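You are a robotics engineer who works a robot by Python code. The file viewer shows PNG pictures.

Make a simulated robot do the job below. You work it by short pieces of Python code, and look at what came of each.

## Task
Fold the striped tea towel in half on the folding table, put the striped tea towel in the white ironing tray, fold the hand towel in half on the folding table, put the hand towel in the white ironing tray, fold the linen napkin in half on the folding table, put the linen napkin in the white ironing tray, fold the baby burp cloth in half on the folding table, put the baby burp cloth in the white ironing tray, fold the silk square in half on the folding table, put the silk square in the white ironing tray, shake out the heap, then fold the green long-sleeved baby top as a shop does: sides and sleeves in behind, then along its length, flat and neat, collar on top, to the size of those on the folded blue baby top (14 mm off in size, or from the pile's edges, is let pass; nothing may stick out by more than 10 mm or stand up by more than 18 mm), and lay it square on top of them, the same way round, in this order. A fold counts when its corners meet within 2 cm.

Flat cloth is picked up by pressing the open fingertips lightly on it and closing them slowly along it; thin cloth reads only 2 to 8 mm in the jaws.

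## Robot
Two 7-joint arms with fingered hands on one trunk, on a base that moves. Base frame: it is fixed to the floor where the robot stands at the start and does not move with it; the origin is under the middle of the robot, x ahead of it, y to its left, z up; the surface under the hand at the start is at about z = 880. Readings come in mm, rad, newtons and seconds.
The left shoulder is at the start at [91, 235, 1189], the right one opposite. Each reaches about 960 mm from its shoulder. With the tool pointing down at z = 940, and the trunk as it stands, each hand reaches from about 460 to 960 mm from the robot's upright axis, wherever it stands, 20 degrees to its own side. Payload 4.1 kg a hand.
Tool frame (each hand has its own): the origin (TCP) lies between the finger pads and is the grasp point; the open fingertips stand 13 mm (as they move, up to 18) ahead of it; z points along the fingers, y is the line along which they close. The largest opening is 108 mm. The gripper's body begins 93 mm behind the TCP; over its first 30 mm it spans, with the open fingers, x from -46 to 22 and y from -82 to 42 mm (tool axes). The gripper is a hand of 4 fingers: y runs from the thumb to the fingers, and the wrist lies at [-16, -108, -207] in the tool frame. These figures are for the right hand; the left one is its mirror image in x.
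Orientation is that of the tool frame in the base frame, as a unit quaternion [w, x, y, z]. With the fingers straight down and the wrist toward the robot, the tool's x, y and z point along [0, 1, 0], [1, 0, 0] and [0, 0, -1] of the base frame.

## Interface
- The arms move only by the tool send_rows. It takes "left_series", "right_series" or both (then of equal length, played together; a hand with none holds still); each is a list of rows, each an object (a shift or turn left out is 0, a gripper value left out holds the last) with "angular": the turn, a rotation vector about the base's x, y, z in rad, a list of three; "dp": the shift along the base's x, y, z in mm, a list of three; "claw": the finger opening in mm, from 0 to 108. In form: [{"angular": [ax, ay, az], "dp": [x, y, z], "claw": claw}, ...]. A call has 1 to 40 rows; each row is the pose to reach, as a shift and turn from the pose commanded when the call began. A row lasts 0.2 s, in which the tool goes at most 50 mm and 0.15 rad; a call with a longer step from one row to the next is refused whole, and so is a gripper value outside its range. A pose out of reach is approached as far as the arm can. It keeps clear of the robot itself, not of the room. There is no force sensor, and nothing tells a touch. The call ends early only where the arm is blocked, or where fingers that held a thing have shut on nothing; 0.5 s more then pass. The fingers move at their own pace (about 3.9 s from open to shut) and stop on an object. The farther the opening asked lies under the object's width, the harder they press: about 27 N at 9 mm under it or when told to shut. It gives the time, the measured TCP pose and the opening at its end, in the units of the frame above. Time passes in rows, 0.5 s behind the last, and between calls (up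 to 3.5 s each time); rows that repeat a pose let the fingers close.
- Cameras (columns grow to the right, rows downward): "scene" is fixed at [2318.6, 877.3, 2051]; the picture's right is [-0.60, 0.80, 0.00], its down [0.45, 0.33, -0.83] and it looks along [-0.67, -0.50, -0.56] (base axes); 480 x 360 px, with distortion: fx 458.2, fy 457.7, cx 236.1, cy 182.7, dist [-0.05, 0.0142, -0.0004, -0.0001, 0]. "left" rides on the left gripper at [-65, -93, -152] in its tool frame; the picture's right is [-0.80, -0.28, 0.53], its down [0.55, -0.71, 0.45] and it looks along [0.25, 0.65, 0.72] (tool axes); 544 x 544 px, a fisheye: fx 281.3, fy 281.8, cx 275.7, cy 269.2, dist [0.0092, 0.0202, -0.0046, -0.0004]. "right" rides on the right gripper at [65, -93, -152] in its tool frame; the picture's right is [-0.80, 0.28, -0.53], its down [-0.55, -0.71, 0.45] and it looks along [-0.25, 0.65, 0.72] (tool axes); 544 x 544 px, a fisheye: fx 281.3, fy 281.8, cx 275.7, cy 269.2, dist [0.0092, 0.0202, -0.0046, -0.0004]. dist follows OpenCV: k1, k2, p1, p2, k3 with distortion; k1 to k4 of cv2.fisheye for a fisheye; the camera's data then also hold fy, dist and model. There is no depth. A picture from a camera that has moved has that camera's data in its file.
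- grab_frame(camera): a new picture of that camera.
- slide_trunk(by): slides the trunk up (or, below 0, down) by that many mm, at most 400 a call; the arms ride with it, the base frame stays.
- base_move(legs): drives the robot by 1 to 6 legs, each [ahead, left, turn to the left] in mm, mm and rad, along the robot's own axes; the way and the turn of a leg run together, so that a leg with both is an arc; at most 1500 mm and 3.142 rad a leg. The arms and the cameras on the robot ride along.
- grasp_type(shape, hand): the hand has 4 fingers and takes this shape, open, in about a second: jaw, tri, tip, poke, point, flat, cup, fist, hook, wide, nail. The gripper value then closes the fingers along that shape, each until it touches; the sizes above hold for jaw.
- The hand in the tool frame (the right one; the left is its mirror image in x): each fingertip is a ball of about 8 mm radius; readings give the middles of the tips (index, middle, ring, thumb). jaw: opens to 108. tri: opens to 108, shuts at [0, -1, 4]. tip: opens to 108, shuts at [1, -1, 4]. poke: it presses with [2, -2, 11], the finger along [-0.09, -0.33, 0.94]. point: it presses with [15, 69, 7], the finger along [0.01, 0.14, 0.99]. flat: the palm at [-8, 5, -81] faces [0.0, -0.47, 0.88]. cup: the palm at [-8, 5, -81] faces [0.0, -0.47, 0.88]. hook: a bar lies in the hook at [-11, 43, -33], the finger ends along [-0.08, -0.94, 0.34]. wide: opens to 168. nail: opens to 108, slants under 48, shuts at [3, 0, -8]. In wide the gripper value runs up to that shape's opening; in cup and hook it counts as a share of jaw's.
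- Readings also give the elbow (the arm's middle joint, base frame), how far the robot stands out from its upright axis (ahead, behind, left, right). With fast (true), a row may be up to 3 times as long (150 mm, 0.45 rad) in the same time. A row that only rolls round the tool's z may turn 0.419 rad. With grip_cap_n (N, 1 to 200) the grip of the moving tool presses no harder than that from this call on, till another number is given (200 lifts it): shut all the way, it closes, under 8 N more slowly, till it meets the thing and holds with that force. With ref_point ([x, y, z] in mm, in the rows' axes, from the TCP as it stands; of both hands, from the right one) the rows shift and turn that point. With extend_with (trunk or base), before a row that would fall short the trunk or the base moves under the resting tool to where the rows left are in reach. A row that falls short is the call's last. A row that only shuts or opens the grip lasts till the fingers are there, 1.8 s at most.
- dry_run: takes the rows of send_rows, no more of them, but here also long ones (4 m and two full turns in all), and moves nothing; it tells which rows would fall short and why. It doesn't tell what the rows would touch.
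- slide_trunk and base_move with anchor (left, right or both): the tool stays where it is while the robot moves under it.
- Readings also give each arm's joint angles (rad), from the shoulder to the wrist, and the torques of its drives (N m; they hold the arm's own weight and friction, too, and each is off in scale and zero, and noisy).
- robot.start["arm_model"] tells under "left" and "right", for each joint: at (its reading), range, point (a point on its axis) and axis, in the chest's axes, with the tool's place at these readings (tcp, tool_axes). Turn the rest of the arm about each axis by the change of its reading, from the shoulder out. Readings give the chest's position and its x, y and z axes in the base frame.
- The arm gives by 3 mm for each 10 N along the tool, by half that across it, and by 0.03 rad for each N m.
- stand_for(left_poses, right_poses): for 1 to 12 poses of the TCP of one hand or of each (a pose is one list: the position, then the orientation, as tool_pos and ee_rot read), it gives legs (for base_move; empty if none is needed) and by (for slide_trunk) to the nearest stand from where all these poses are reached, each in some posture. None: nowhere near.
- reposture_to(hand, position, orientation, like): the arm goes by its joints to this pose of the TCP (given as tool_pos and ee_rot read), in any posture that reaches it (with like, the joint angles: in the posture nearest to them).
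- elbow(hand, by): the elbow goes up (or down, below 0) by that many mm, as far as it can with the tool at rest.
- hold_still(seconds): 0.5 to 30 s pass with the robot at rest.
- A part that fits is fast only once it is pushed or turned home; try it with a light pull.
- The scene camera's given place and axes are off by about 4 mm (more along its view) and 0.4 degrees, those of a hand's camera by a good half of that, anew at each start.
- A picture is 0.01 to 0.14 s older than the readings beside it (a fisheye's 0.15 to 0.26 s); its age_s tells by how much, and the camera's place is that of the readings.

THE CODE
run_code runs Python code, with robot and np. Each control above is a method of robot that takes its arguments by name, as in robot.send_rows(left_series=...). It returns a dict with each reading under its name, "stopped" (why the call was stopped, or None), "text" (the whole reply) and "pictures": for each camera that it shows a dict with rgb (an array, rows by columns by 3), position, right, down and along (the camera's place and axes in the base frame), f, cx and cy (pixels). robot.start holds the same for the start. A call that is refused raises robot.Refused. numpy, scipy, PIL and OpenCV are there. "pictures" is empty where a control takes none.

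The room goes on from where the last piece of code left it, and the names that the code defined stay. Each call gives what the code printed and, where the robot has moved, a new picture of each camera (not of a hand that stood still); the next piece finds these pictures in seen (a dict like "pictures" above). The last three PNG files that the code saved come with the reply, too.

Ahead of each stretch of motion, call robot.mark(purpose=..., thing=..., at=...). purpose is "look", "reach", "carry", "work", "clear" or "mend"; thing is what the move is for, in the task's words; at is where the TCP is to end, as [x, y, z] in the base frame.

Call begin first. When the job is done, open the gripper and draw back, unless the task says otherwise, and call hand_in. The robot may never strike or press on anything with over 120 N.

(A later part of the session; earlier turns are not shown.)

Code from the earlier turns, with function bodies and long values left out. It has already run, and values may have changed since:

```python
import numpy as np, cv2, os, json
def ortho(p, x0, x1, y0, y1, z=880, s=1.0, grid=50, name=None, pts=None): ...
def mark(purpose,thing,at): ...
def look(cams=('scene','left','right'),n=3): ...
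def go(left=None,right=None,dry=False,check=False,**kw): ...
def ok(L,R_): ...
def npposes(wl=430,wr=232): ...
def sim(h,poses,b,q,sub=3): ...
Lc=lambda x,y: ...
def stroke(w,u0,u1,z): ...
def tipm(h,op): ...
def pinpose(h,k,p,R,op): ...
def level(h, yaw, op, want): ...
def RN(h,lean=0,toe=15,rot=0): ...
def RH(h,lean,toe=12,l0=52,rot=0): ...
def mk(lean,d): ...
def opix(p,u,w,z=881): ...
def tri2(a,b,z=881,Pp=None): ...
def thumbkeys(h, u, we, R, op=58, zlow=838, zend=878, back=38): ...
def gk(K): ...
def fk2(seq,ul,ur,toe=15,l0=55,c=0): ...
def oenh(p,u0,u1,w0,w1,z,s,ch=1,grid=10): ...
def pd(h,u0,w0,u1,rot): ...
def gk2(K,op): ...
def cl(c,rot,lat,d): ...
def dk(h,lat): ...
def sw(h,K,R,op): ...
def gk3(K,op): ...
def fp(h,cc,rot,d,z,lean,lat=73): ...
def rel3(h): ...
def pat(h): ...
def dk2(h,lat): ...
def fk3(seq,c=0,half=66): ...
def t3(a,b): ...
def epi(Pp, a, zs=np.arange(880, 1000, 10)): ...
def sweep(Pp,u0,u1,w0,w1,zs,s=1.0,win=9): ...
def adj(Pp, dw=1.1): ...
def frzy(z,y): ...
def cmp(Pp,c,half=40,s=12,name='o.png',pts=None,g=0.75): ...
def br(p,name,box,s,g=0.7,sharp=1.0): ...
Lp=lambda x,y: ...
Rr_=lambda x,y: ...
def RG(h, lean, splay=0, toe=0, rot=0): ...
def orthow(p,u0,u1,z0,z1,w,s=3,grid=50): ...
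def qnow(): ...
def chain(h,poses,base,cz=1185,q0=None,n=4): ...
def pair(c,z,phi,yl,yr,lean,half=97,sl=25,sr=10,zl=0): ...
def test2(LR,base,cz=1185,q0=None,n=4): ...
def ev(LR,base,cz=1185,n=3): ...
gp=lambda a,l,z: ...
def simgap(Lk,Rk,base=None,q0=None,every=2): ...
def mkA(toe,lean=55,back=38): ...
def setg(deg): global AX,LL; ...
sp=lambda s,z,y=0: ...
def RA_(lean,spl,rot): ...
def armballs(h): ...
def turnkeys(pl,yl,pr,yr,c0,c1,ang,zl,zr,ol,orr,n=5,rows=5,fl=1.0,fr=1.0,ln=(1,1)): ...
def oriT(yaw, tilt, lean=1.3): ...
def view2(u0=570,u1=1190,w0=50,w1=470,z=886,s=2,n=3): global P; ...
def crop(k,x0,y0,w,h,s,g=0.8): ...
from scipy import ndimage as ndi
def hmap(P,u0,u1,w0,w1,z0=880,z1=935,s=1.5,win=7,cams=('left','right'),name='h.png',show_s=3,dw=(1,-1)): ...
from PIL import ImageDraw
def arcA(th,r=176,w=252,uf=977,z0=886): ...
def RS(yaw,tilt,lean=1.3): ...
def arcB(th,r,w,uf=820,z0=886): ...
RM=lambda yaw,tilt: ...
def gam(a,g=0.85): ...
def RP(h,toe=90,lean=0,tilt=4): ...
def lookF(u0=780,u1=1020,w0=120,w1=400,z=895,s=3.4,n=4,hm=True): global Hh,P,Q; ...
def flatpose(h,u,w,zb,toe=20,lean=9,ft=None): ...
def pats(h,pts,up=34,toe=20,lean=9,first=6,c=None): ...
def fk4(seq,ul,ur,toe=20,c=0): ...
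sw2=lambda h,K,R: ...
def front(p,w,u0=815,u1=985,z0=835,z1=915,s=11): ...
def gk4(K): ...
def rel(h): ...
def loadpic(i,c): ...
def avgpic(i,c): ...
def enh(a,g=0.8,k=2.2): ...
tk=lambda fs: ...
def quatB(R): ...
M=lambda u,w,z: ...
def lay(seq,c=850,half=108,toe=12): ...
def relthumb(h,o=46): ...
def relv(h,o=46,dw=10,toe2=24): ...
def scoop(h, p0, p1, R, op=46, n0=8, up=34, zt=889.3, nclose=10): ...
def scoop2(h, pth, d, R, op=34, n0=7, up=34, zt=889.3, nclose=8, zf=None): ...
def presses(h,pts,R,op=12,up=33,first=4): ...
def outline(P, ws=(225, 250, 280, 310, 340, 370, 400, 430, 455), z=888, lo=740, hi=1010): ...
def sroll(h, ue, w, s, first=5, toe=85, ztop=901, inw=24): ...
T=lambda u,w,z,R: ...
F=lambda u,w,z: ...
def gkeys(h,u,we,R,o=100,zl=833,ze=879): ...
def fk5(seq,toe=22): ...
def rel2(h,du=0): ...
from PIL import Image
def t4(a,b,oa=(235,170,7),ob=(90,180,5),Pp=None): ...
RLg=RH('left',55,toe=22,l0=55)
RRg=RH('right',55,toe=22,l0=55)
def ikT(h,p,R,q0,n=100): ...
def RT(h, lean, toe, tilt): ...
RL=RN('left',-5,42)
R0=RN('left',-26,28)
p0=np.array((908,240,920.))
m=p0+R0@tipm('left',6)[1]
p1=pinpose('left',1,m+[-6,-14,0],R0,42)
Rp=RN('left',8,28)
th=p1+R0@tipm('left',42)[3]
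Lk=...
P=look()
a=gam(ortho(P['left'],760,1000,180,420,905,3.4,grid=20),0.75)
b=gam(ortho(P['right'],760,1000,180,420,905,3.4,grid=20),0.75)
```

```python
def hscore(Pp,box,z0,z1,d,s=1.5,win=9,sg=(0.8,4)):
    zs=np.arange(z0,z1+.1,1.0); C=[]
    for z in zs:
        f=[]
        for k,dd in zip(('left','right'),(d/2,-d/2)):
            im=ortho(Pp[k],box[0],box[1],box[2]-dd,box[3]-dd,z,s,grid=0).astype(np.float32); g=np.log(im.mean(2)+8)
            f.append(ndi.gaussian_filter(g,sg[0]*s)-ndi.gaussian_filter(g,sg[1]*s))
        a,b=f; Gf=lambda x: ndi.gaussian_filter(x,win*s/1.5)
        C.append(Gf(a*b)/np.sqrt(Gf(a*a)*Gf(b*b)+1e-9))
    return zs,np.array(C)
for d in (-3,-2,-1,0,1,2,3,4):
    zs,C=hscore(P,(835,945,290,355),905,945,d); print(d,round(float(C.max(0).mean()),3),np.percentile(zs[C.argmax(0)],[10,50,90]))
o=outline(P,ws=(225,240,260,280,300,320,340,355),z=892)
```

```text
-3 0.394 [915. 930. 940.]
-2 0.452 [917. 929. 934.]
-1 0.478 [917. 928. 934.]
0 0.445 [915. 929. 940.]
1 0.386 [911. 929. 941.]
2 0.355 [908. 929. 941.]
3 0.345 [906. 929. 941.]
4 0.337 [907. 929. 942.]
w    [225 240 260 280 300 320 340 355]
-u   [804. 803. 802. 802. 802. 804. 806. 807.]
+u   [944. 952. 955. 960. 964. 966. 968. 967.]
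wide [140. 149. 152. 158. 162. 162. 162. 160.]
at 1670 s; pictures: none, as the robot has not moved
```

```python
def hmap2(Pp,box,z0,z1,d,name='h.png',show_s=4,win=8,s=1.5,thr=0.25,zb=880):
    zs,C=hscore(Pp,box,z0,z1,d,s=s,win=win)
    # smooth the scores, with a cost on steps in height
    A=C.copy()
    for it in range(4):
        M=ndi.maximum_filter1d(A,5,axis=0); A=C+0.8*ndi.gaussian_filter(M,(1,5*s,5*s))
    Hh=zs[ndi.gaussian_filter(A,(0.8,1.5*s,1.5*s)).argmax(0)]; Q=np.take_along_axis(C,((Hh-z0).astype(int))[None],0)[0]
    col=cv2.applyColorMap(np.clip((Hh-z0)/(z1-z0)*255,0,255).astype(np.uint8),cv2.COLORMAP_JET)[...,::-1].copy(); col[Q<thr]//=3
    u0,u1,w0,w1=box; k=show_s/s; I=Image.fromarray(cv2.resize(col,None,fx=k,fy=k,interpolation=cv2.INTER_NEAREST)); D=ImageDraw.Draw(I)
    for u in range(int(np.ceil(u0/20))*20,int(u1),20):
        for w in range(int(np.ceil(w0/20))*20,int(w1),20):
            i,j=int((u1-u)*s),int((w1-w)*s)
            if 0<=i<Hh.shape[0] and 0<=j<Hh.shape[1]: D.text((j*k-6,i*k-5),str(int(Hh[i,j]-zb)),fill=(255,255,255) if Q[i,j]<thr else (0,0,0))
        D.text((1,(u1-u)*show_s-5),str(u),fill=(255,255,0))
    for w in range(int(np.ceil(w0/20))*20,int(w1),20): D.text(((w1-w)*show_s-8,1),str(w),fill=(255,255,0))
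    I.save(name); return Hh,Q
Hh,Qq=hmap2(P,(790,980,200,385),882,945,-1.2)
```

```text
at 1670 s; pictures: h.png
```

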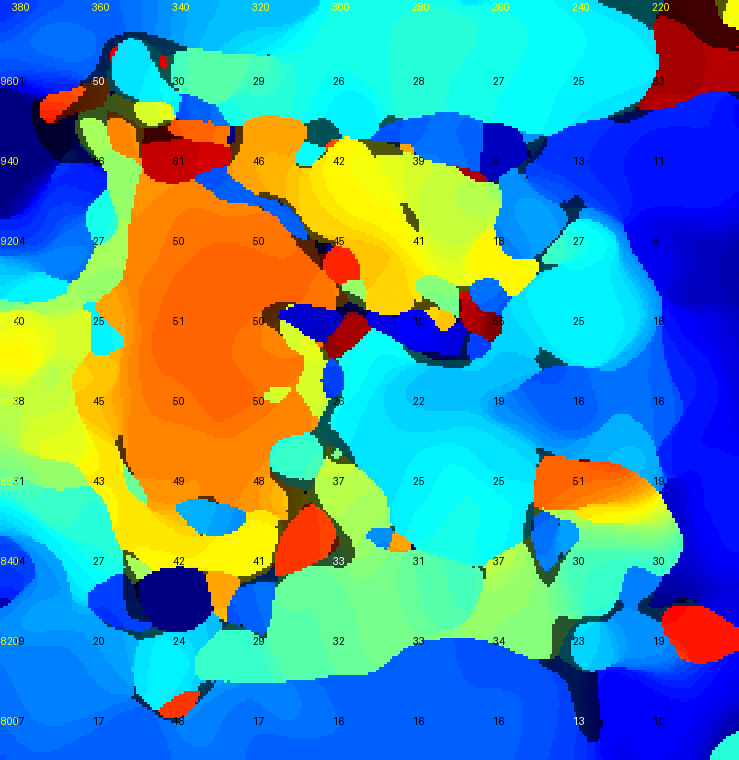

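```python
RLp=RP('left',toe=25); RRp=RP('right',toe=25)
Lk=[(6,(938,345,948),RLp,12),(4,(938,347,900),None,12),(2,None,None,12),(3,(936,346,948),None,12)]
Rk=[(6,(826,345,948),RRp,12),(4,(826,347,899),None,12),(2,None,None,12),(3,(824,346,948),None,12)]
print(simgap(Lk,Rk))
mark('work','green long-sleeved baby top',(938,347,900))
r=go(Lk[:3],Rk[:3],check=True)
```

```text
('err', 0, 'mg', np.float64(0.53), 'min gap', 32, 'lowest elbow', 1061)
t 1672.8 stopped None base [880.4 998.1 -90. ] chest z 1179.8
  left [937.2 346.4 903.5] off cmd [-0.8 -0.6  3.5] rot 0.008 open 9.2 q [ 1.02  0.78 -1.1   1.98  0.76 -1.19  1.  ]
  right [826.7 347.1 901.2] off cmd [0.7 0.1 2.2] rot 0.005 open 9.1 q [ 0.99  0.73 -1.05  1.96  0.74 -1.23  0.97]
at 1673 s; pictures: scene, right, left
```

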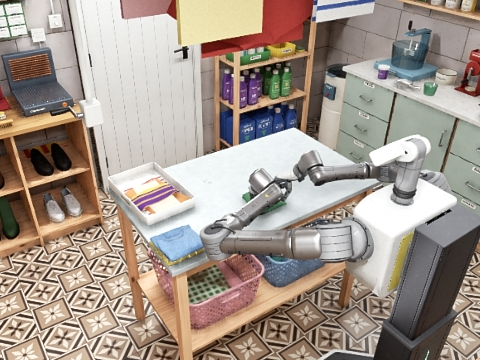

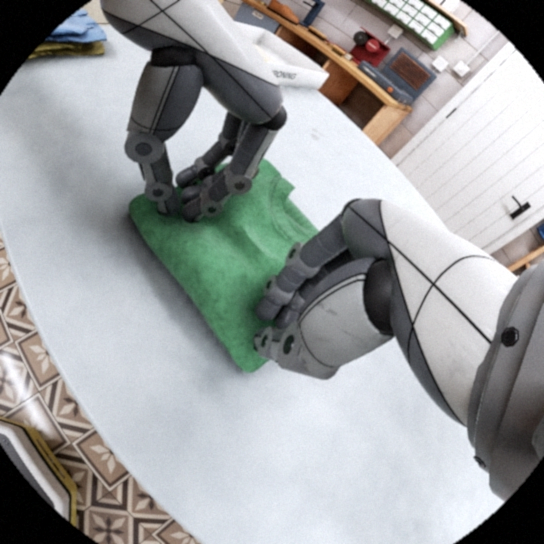

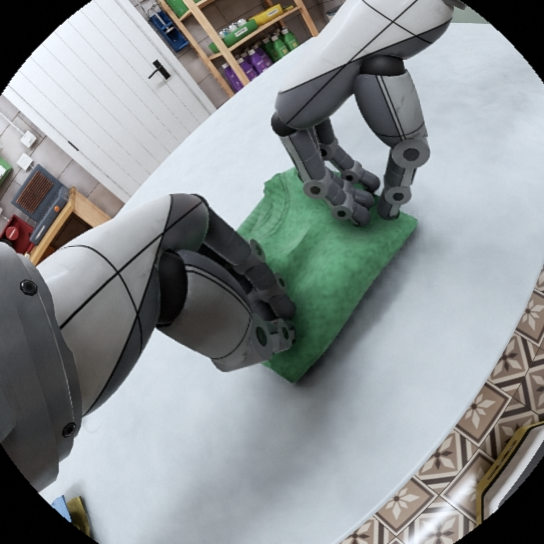

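```python
Lk=[(3,(936,347,945),None,12),(3,(889,351,948),None,12),(4,(887,353,901),None,12),(2,None,None,12),(3,(889,345,945),None,12),(2,(897,322,945),None,12),(4,(897,320,901),None,12),(2,None,None,12),(3,(902,318,948),None,12),(5,(985,285,995),RN('left',3,50),12)]
Rk=[(3,(820,346,945),None,12),(5,(765,300,990),RN('right',3,50),12)]
print(simgap(Lk,Rk))
mark('work','green long-sleeved baby top',(897,320,901))
r=go(Lk,Rk,check=True)
P=look(('left','right')); PF3=P
cmp(P,(885,295,910),half=100,s=4.4,name='b.png',g=0.7)
a=gam(ortho(P['left'],760,1000,180,420,905,3.4,grid=20),0.75); b=gam(ortho(P['right'],760,1000,180,420,905,3.4,grid=20),0.75)
Image.fromarray(np.hstack([a,b])).save('a.png')
best=max((-3,-2,-1,0,1,2,3),key=lambda d: hscore(P,(835,945,290,355),900,940,d)[1].max(0).mean()); print(best)
Hh,Qq=hmap2(P,(790,980,200,385),882,945,best)
o=outline(P,ws=(225,240,260,280,300,320,340,355),z=892)
```

```text
('err', 0, 'mg', np.float64(0.53), 'min gap', 33, 'lowest elbow', 1060)
ENDED EARLY stopped in row 14 (left hand): the held thing left the tool; the commanded pose is now the measured one []
t 1676.3 stopped stopped in row 14 (left hand): the held thing left the tool; the commanded pose is now the measured one base [880.4 998.1 -90. ] chest z 1179.9
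  left [887.1 350.6 923.8] off cmd [0. 0. 0.] rot 0.000 open 10.3 q [ 1.09  0.68 -1.11  1.96  0.76 -1.27  1.06]
  right [764.8 299.5 990.3] off cmd [0. 0. 0.] rot 0.000 open 13.3 q [ 1.13  0.91 -0.94  1.84  1.27 -1.05  0.25]
1
w    [225 240 260 280 300 320 340 355]
-u   [824. 801. 802. 802. 800. 802. 804. 806.]
+u   [841. 840. 847. 968. 966. 966. 966. 966.]
wide [ 17.  38.  46. 166. 166. 164. 162. 159.]
at 1677 s; pictures: scene, right, left, b.png, a.png, h.png
```

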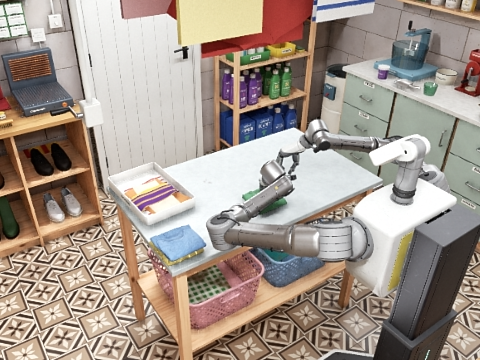

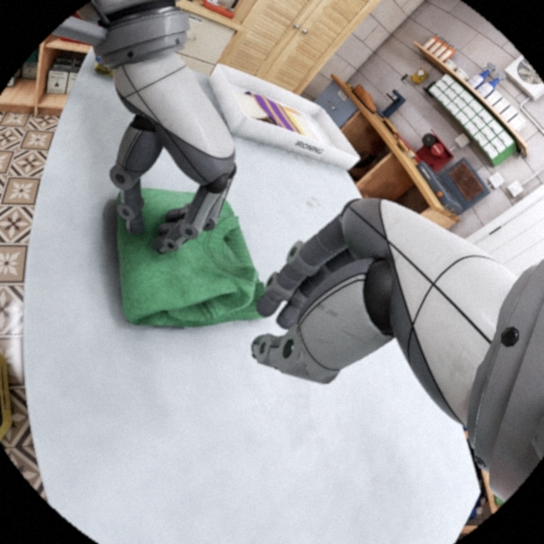

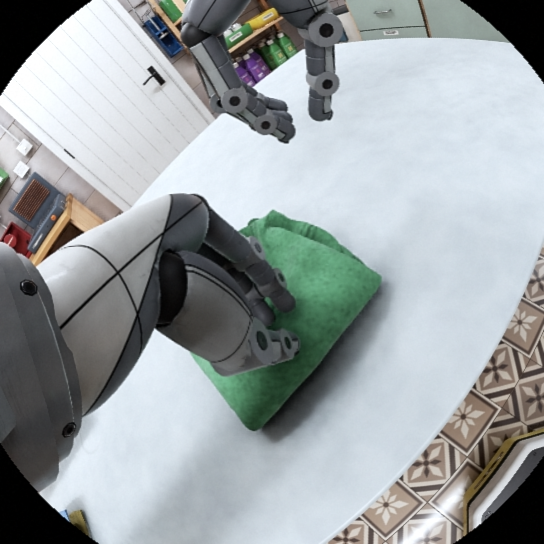

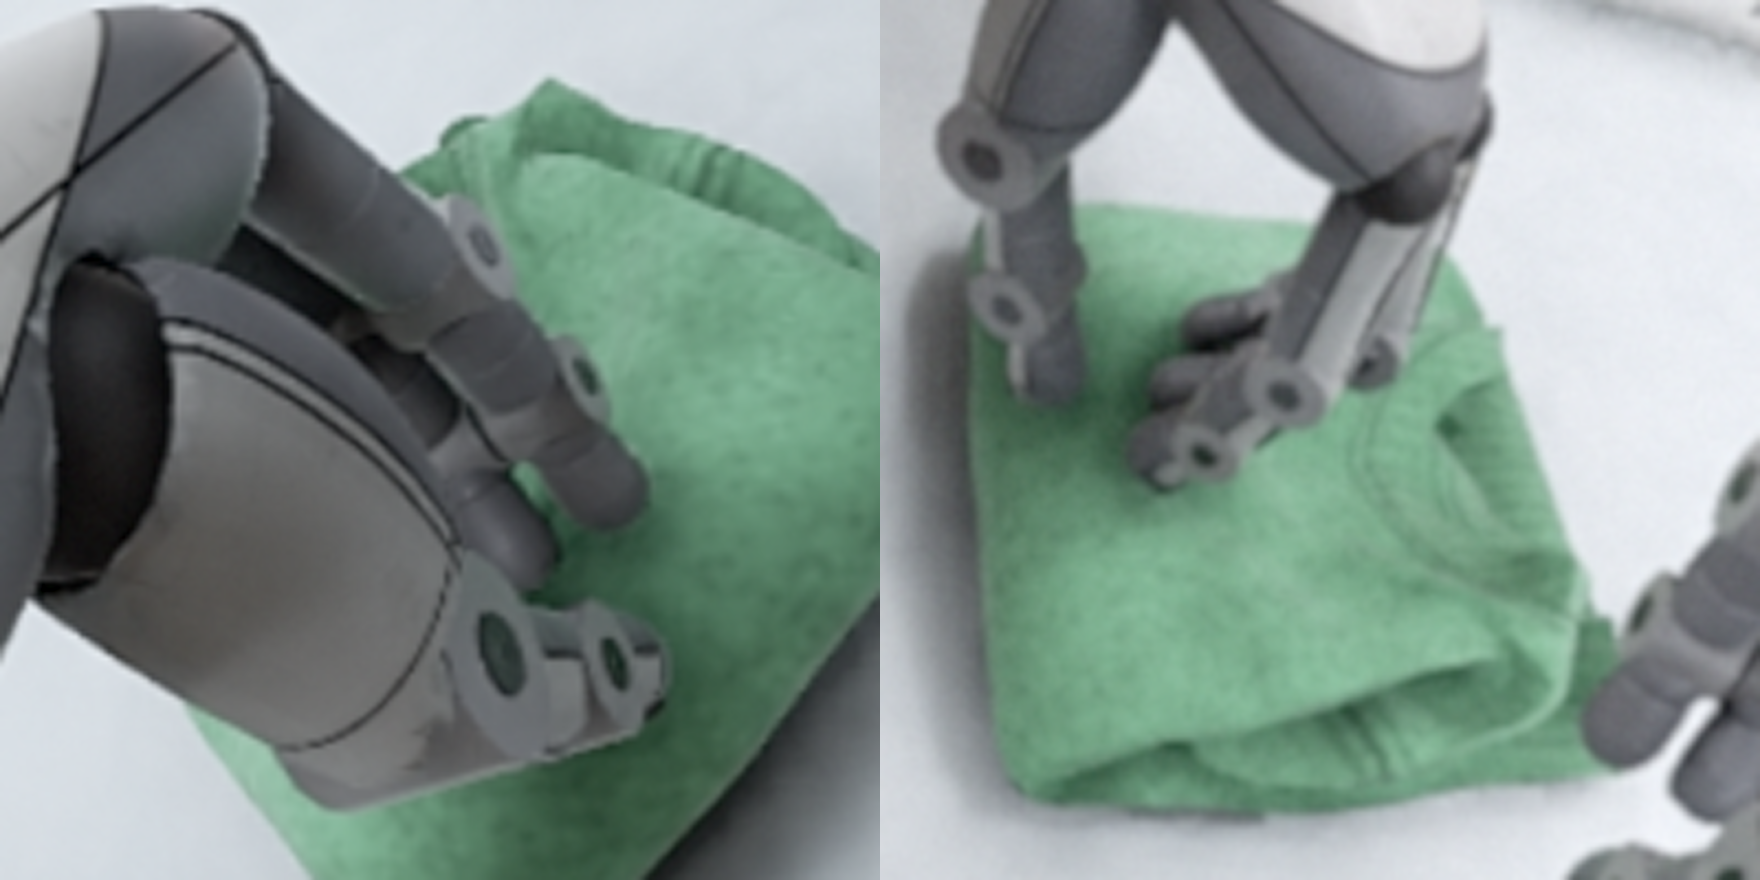

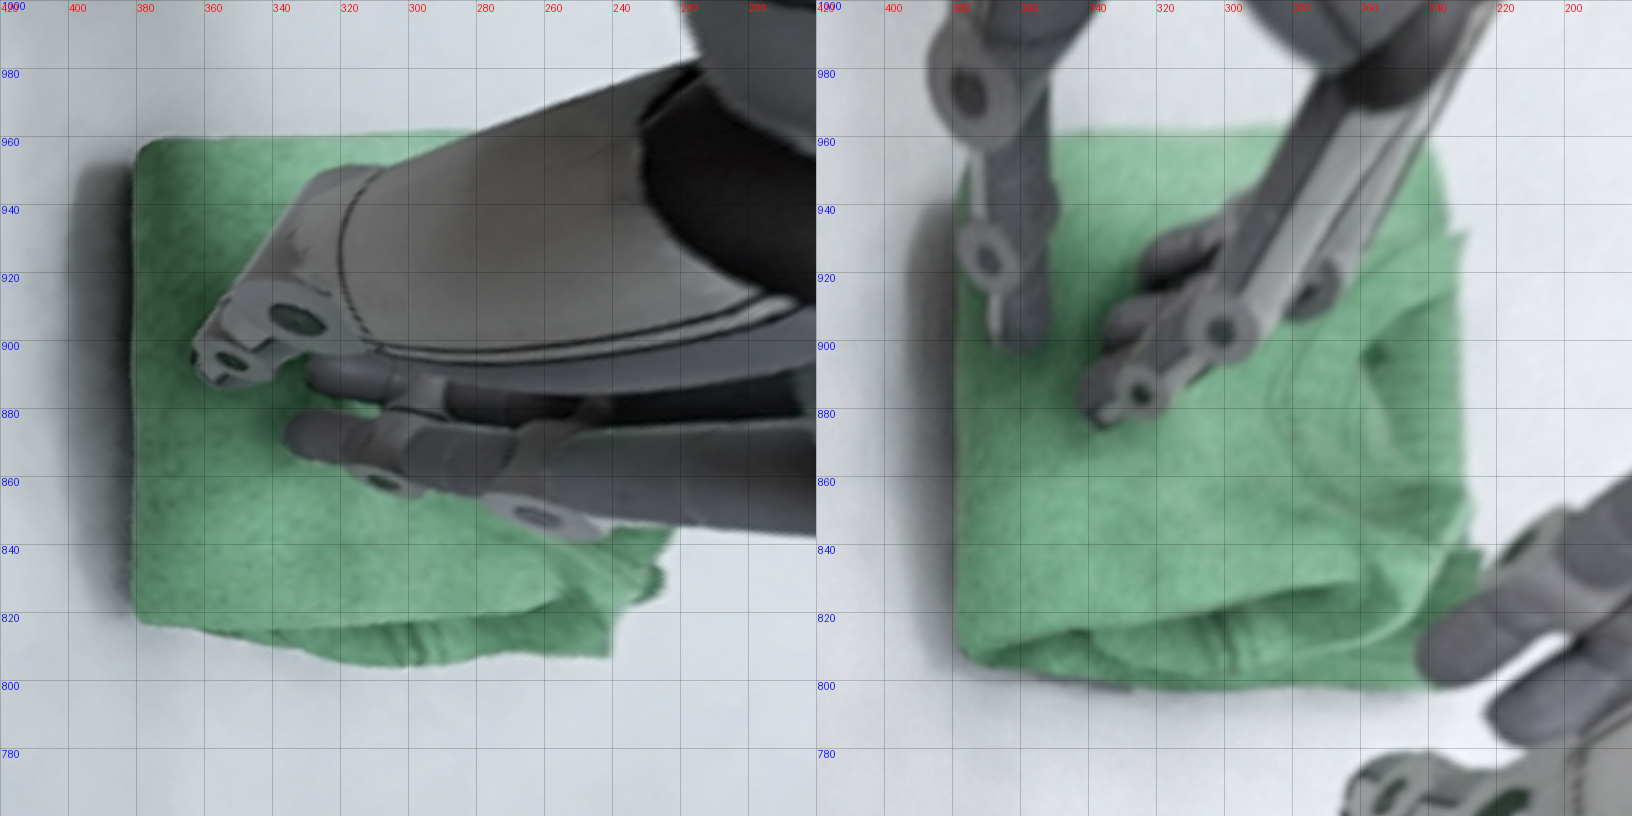

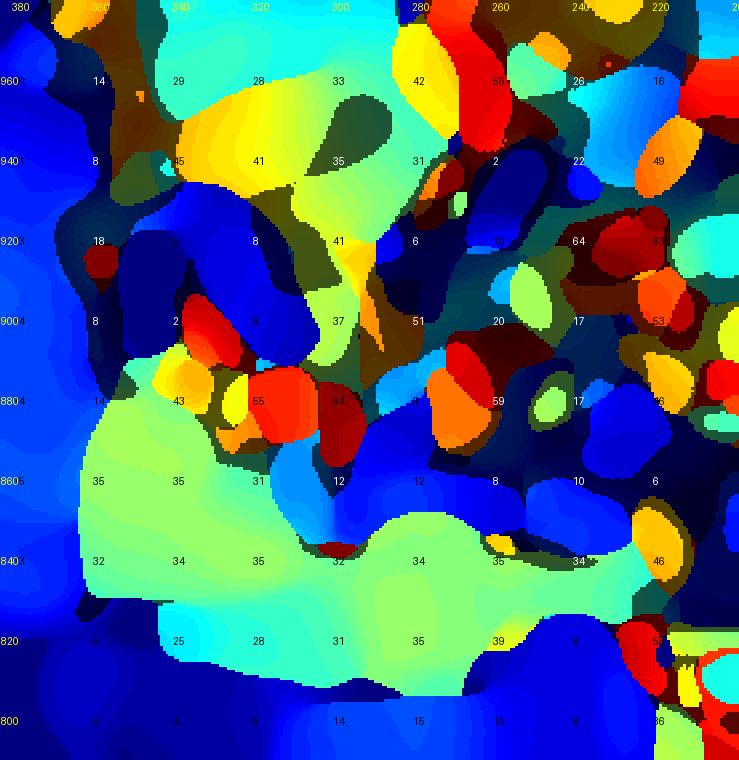

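```python
Lk=[(2,(890,346,946),None,20),(2,(905,322,946),None,20),(4,(905,320,903),None,20),(1,None,None,20),(3,(908,318,948),None,20),(5,(995,285,995),RN('left',3,52),20)]
print(simgap(Lk,None))
r=go(Lk,None,check=True)
P=look(('left','right')); PF3=P
cmp(P,(885,295,910),half=100,s=4.4,name='b.png',g=0.7)
a=gam(ortho(P['left'],760,1000,180,420,900,3.4,grid=20),0.75); b=gam(ortho(P['right'],760,1000,180,420,900,3.4,grid=20),0.75)
Image.fromarray(np.hstack([a,b])).save('a.png')
best=max((-3,-2,-1,0,1,2,3),key=lambda d: hscore(P,(835,945,290,355),900,940,d)[1].max(0).mean()); print(best)
Hh,Qq=hmap2(P,(790,980,200,390),882,945,best)
o=outline(P,ws=(225,240,260,280,300,320,340,355,370),z=892)
```

```text
('err', 0, 'mg', np.float64(0.58), 'min gap', 67, 'lowest elbow', 1072)
t 1680.4 stopped None base [880.4 998.1 -90. ] chest z 1179.6
  left [995.5 284.6 995.2] off cmd [ 0.5 -0.4  0.2] rot 0.008 open 19.5 q [ 1.18  0.91 -0.97  1.77  1.35 -1.02  0.17]
  right [765.2 299.5 990.4] off cmd [ 0.4 -0.1  0.1] rot 0.000 open 13.3 q [ 1.13  0.91 -0.94  1.84  1.27 -1.05  0.25]
1
w    [225 240 260 280 300 320 340 355 370]
-u   [824. 801. 802. 802. 800. 801. 804. 806. 808.]
+u   [993. 956. 962. 964. 968. 972. 973. 970. 966.]
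wide [168. 154. 160. 162. 168. 171. 169. 164. 158.]
at 1680 s; pictures: scene, left, b.png, a.png, h.png
```

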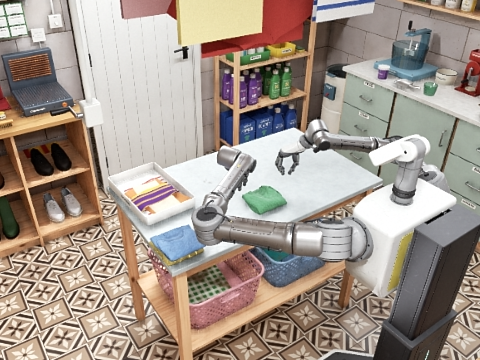

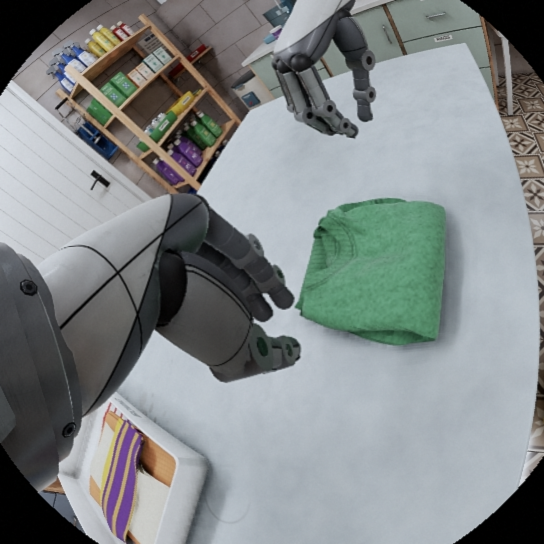

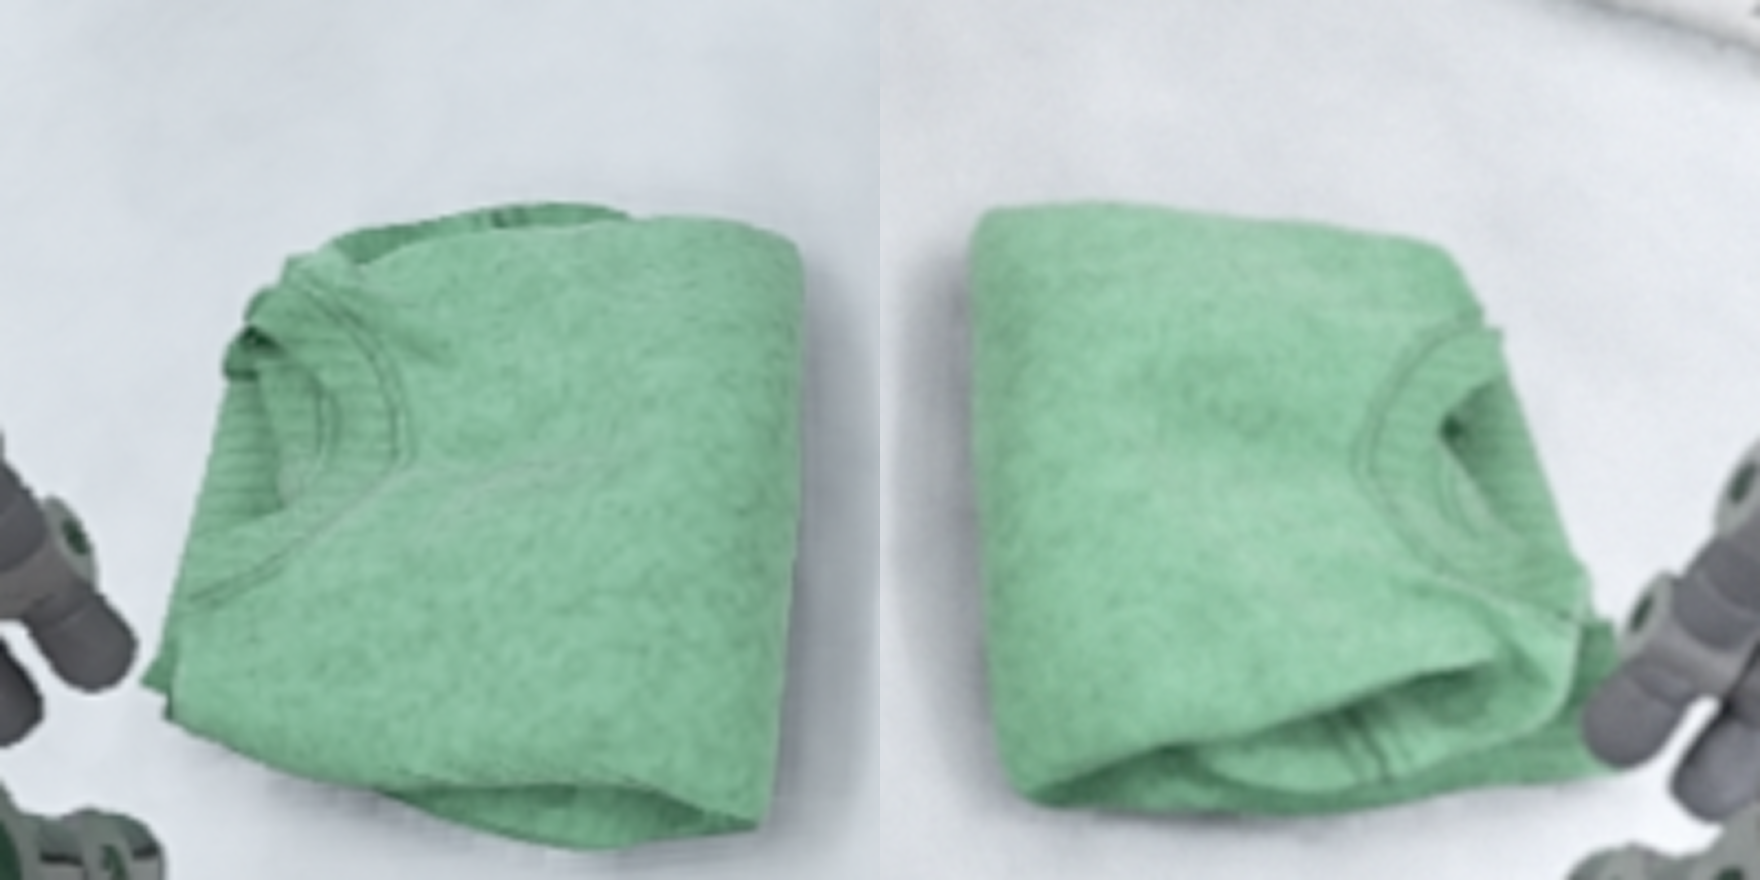

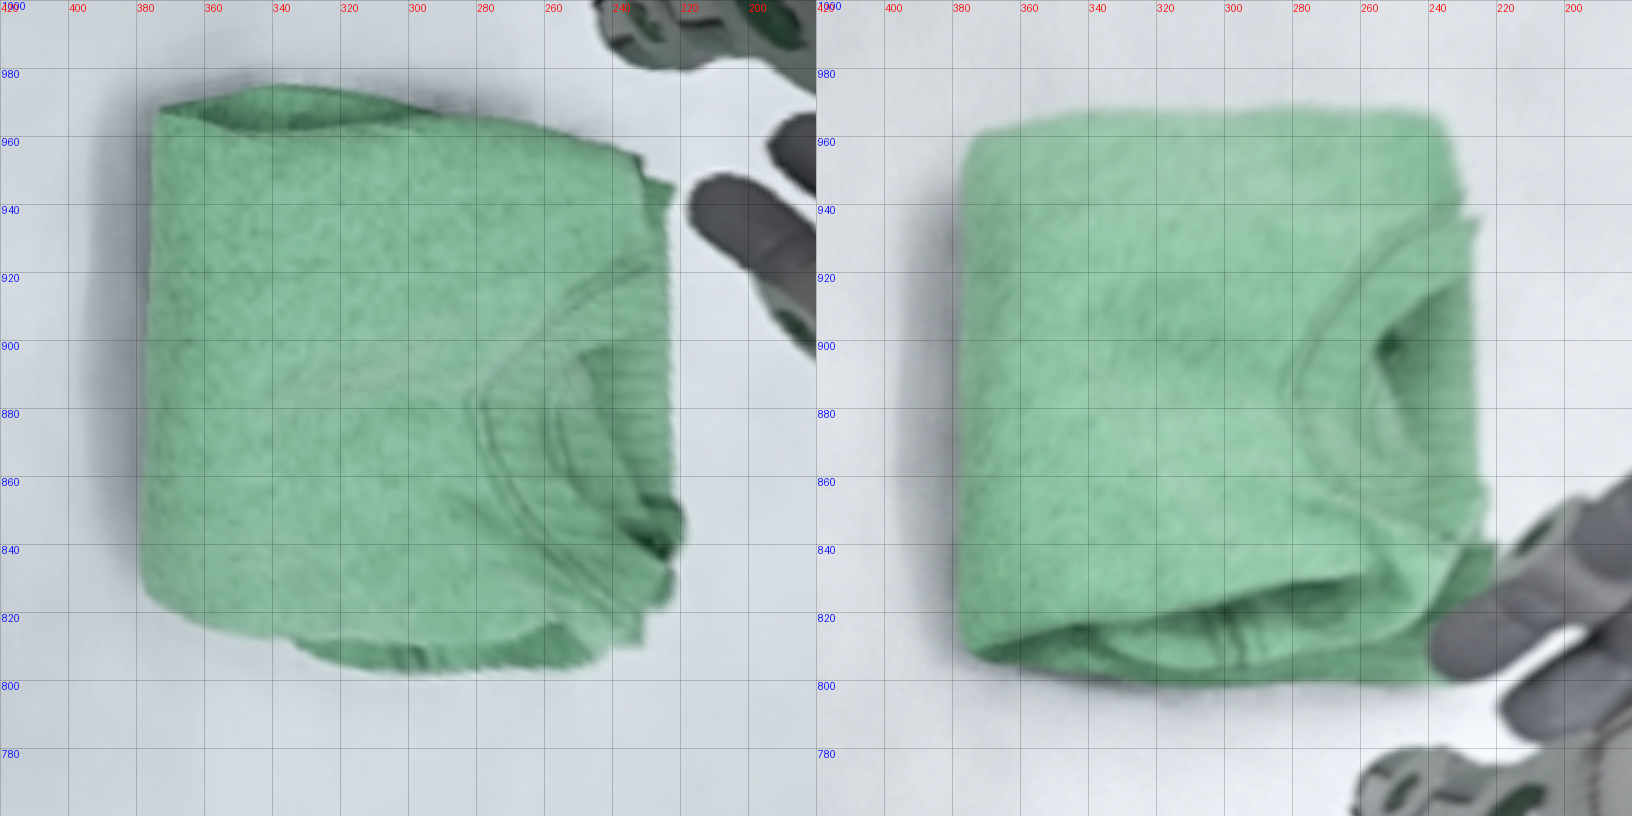

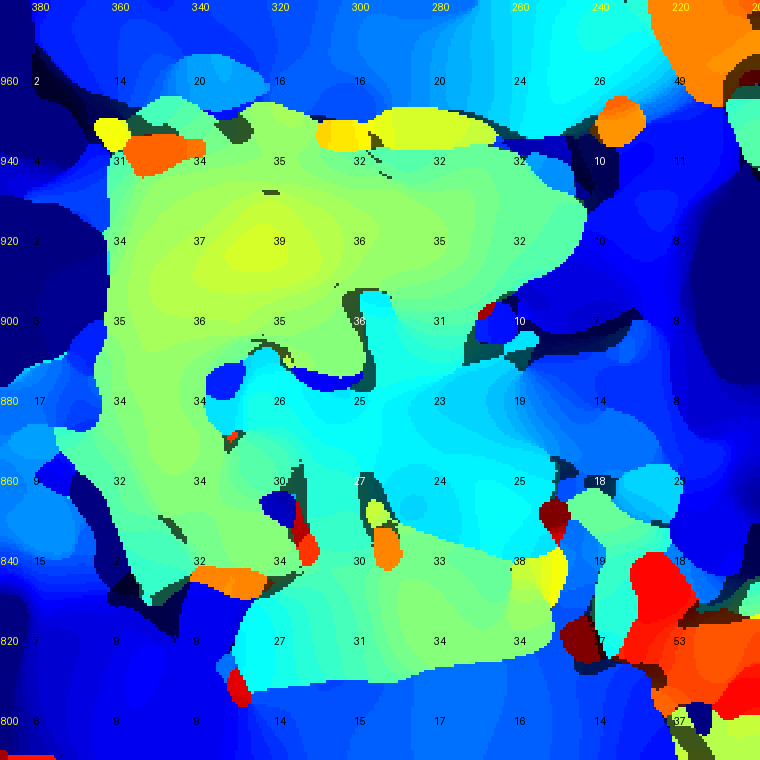

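```python
RLd=RP('left',toe=38)
Lk=[(5,(922,302,945),RLd,24),(4,(921,302,903),None,24),(1,None,None,24),(12,(921,448,903),None,24),(1,None,None,24)]
Rk=[(9,(775,400,995),RH('right',26,toe=27,l0=55),40),(8,(790,505,975),RH('right',48,toe=22,l0=55),66),(6,(812,566,915),RRg,84)]
print(simgap(Lk,Rk),ok(Lk,Rk))
Rg=[(3,thumbkeys('right',828,474,RRg,op=90,zlow=850,back=78)[0][0],RRg,90)]+gkeys('right',828,474,RRg,zl=850,ze=878)
print([(k[0],None if k[1] is None else np.round(k[1]).tolist(),k[3]) for k in Rg])
print(simgap(Lk,Rk+Rg),ok(Lk,Rk+Rg))
```

```text
('err', 0, 'mg', np.float64(0.04), 'min gap', 104, 'lowest elbow', 898) OK
[(3, [844.0, 538.0, 894.0], 90), (5, [846.0, 494.0, 898.0], 100), (3, [846.0, 458.0, 900.0], 100), (4, [842.0, 463.0, 906.0], 80), (6, [836.0, 470.0, 906.0], 48), (9, [828.0, 482.0, 887.0], 0), (3, None, 0)]
('err', 0, 'mg', np.float64(0.04), 'min gap', 35, 'lowest elbow', 879) OK
at 1680 s; pictures: scene
```

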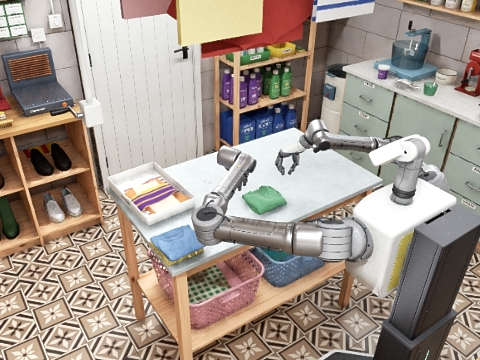

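```python
pw=pinpose('right',3,(818,528,842),RRg,100)
Lk=[(5,(922,302,945),RLd,24),(4,(921,302,903),None,24),(1,None,None,24),(14,(921,448,903),None,24),(1,None,None,24)]
Rk=[(7,(778,400,995),RH('right',28,toe=26,l0=55),45),(6,(800,495,965),RH('right',50,toe=22,l0=55),78),(5,pw,RRg,100)]
print(np.round(pw),simgap(Lk,Rk))
mark('carry','green long-sleeved baby top',(921,448,903))
r=go(Lk,Rk,check=True)
P=look()
cmp(P,(885,470,895),half=130,s=3.4,name='b.png',g=0.7)
a=gam(ortho(P['left'],760,1000,330,570,897,3.4,grid=20),0.75)
Image.fromarray(a).save('a.png')
```

```text
[836. 502. 890.] ('err', 0, 'mg', np.float64(0.06), 'min gap', 65, 'lowest elbow', 855)
t 1685.9 stopped None base [880.4 998.1 -90. ] chest z 1179.6
  left [921.  448.  904.5] off cmd [0.  0.  1.5] rot 0.004 open 23.1 q [ 0.95  0.84 -1.11  2.25  0.75 -1.21  0.95]
  right [836.1 502.  890.3] off cmd [0.5 0.5 0.3] rot 0.007 open 99.8 q [-0.02  0.46 -0.85  2.14 -1.05 -0.59  1.27]
at 1686 s; pictures: scene, right, left, b.png, a.png
```

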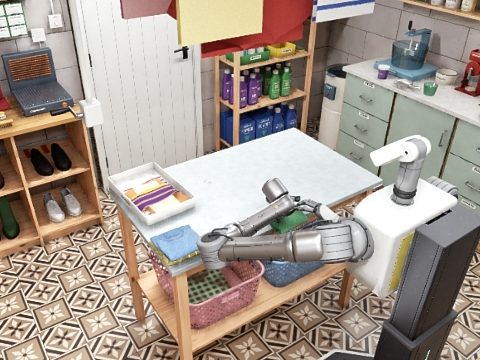

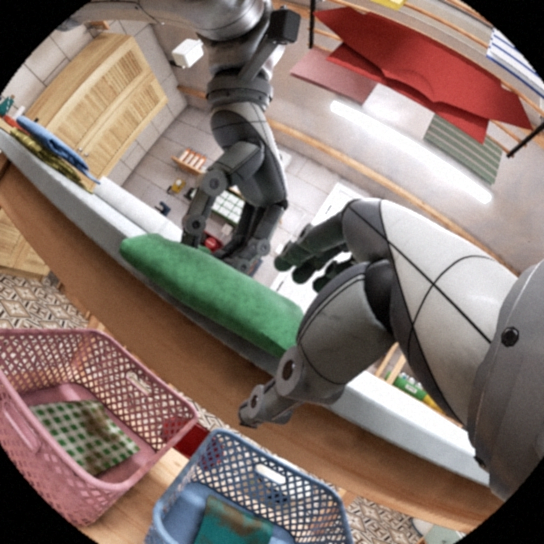

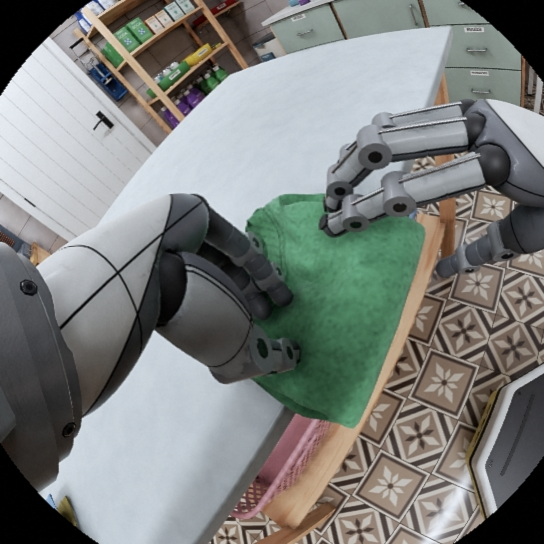

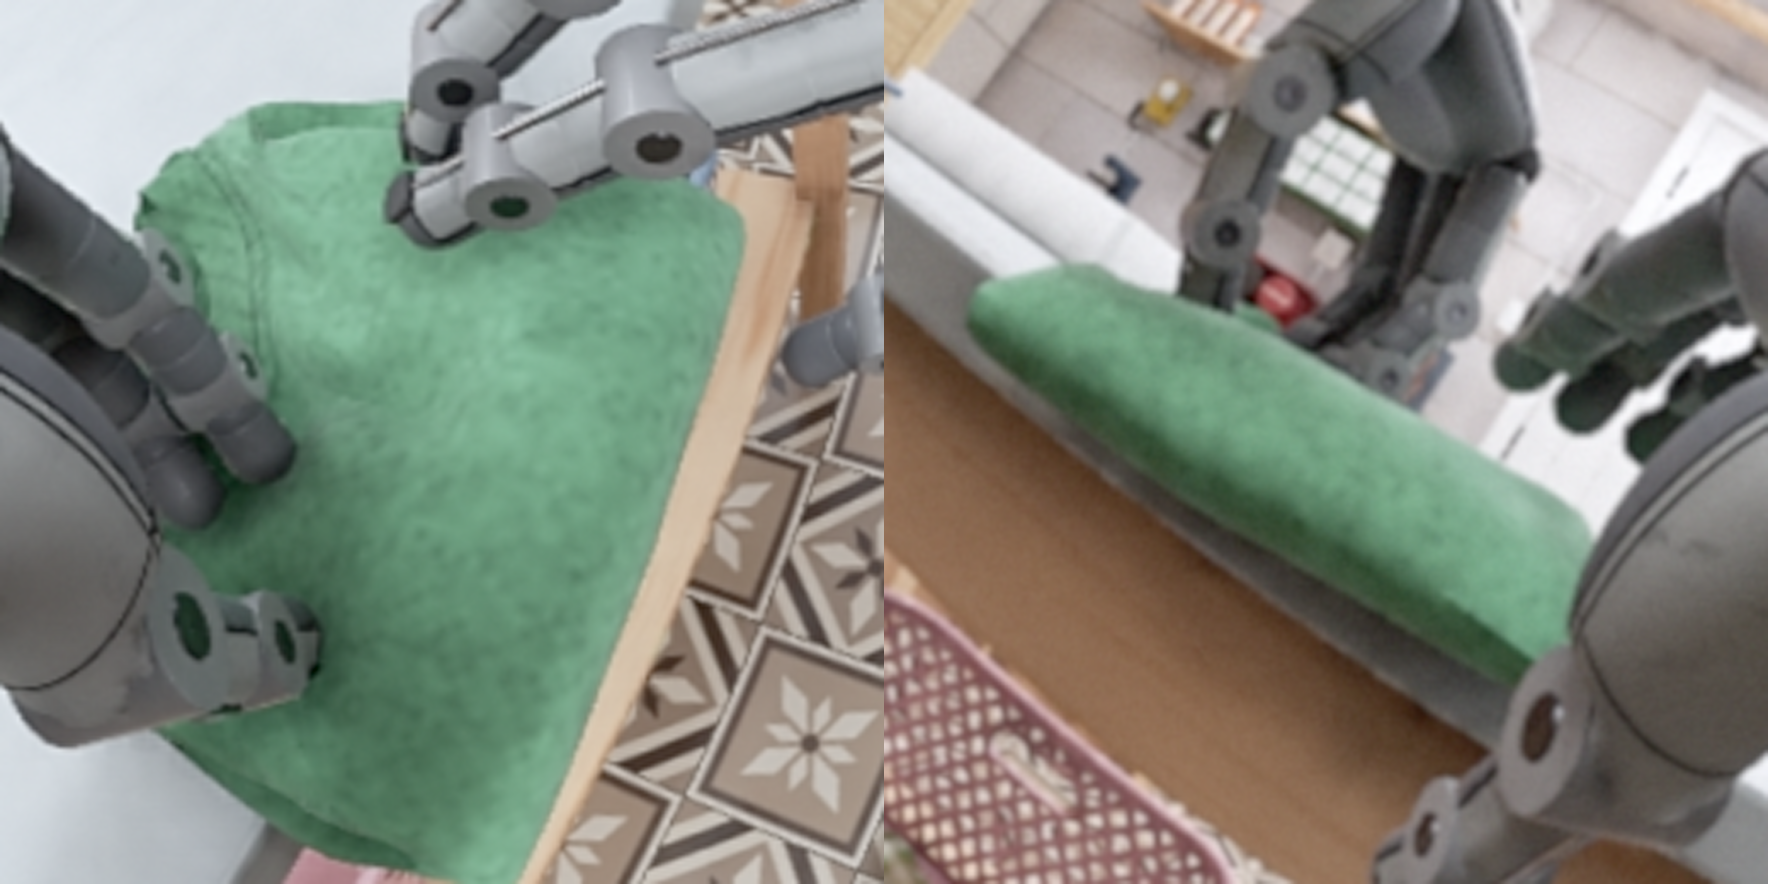

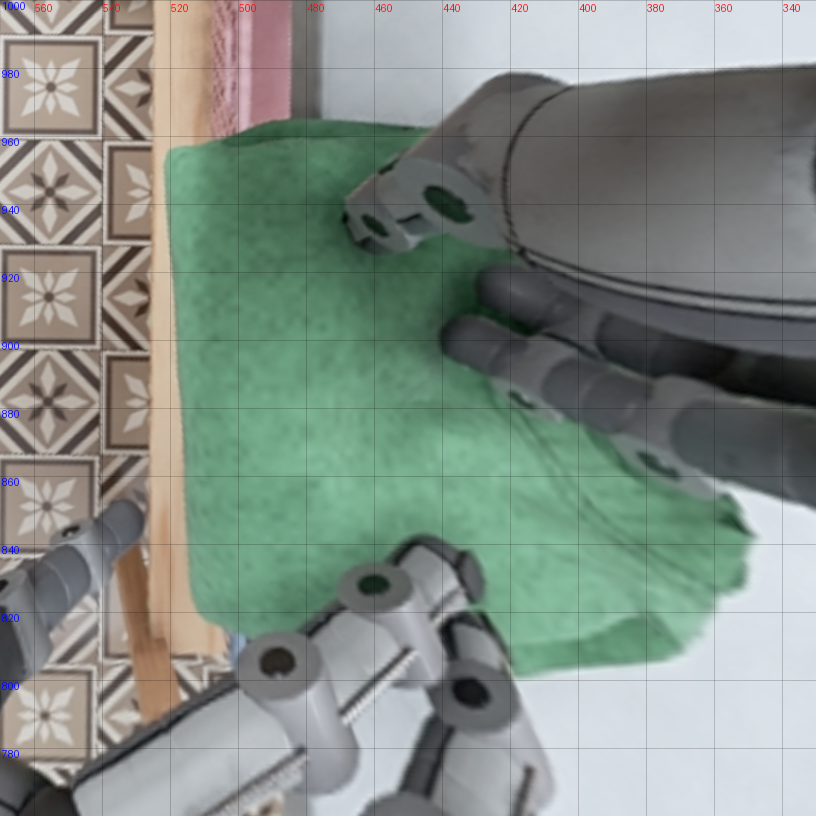

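```python
def gk6(h,u,we,R,n0):
    T=lambda w,z,o_: pinpose(h,3,(u,w,z),R,o_); w=we+10.5
    return [(n0,T(w+4,850,86),R,86),(4,T(w,866,62),None,62),(5,T(w,872,36),None,36),(7,T(w,874,0),None,0),(3,None,None,0)]
Rk=[(3,None,None,100)]+gk6('right',829,474,RRg,5)
pw=pinpose('left',3,(945,548,850),RLg,90)
Lk=[(3,(926,447,945),None,30),(4,(950,455,985),RH('left',28,toe=26,l0=55),50),(5,(955,505,965),RH('left',50,toe=22,l0=55),78),(5,pw,RLg,90),(6,pinpose('left',3,(940,515,848),RLg,90),None,90)]+gk6('left',935,472,RLg,4)
print(np.round(pw),simgap(Lk,Rk))
mark('reach','green long-sleeved baby top',(935,480,883))
r=go(Lk,Rk,check=True,grip_cap_n=10)
P=look()
cmp(P,(882,490,890),half=130,s=3.4,name='b.png',g=0.7)
```

```text
[929. 524. 894.] ('err', 0, 'mg', np.float64(0.04), 'min gap', 46, 'lowest elbow', 827)
t 1697.7 stopped None base [880.4 998.1 -90. ] chest z 1179.8
  left [934.9 479.5 886.3] off cmd [-0.1 -0.1  3.2] rot 0.005 open 18.0 q [ 0.17  0.65 -0.99  2.09 -1.11 -0.74  1.57]
  right [830.3 482.1 885.4] off cmd [1.3 0.5 2.3] rot 0.004 open 20.1 q [-0.    0.46 -0.8   2.09 -1.05 -0.54  1.31]
at 1698 s; pictures: scene, right, left, b.png
```

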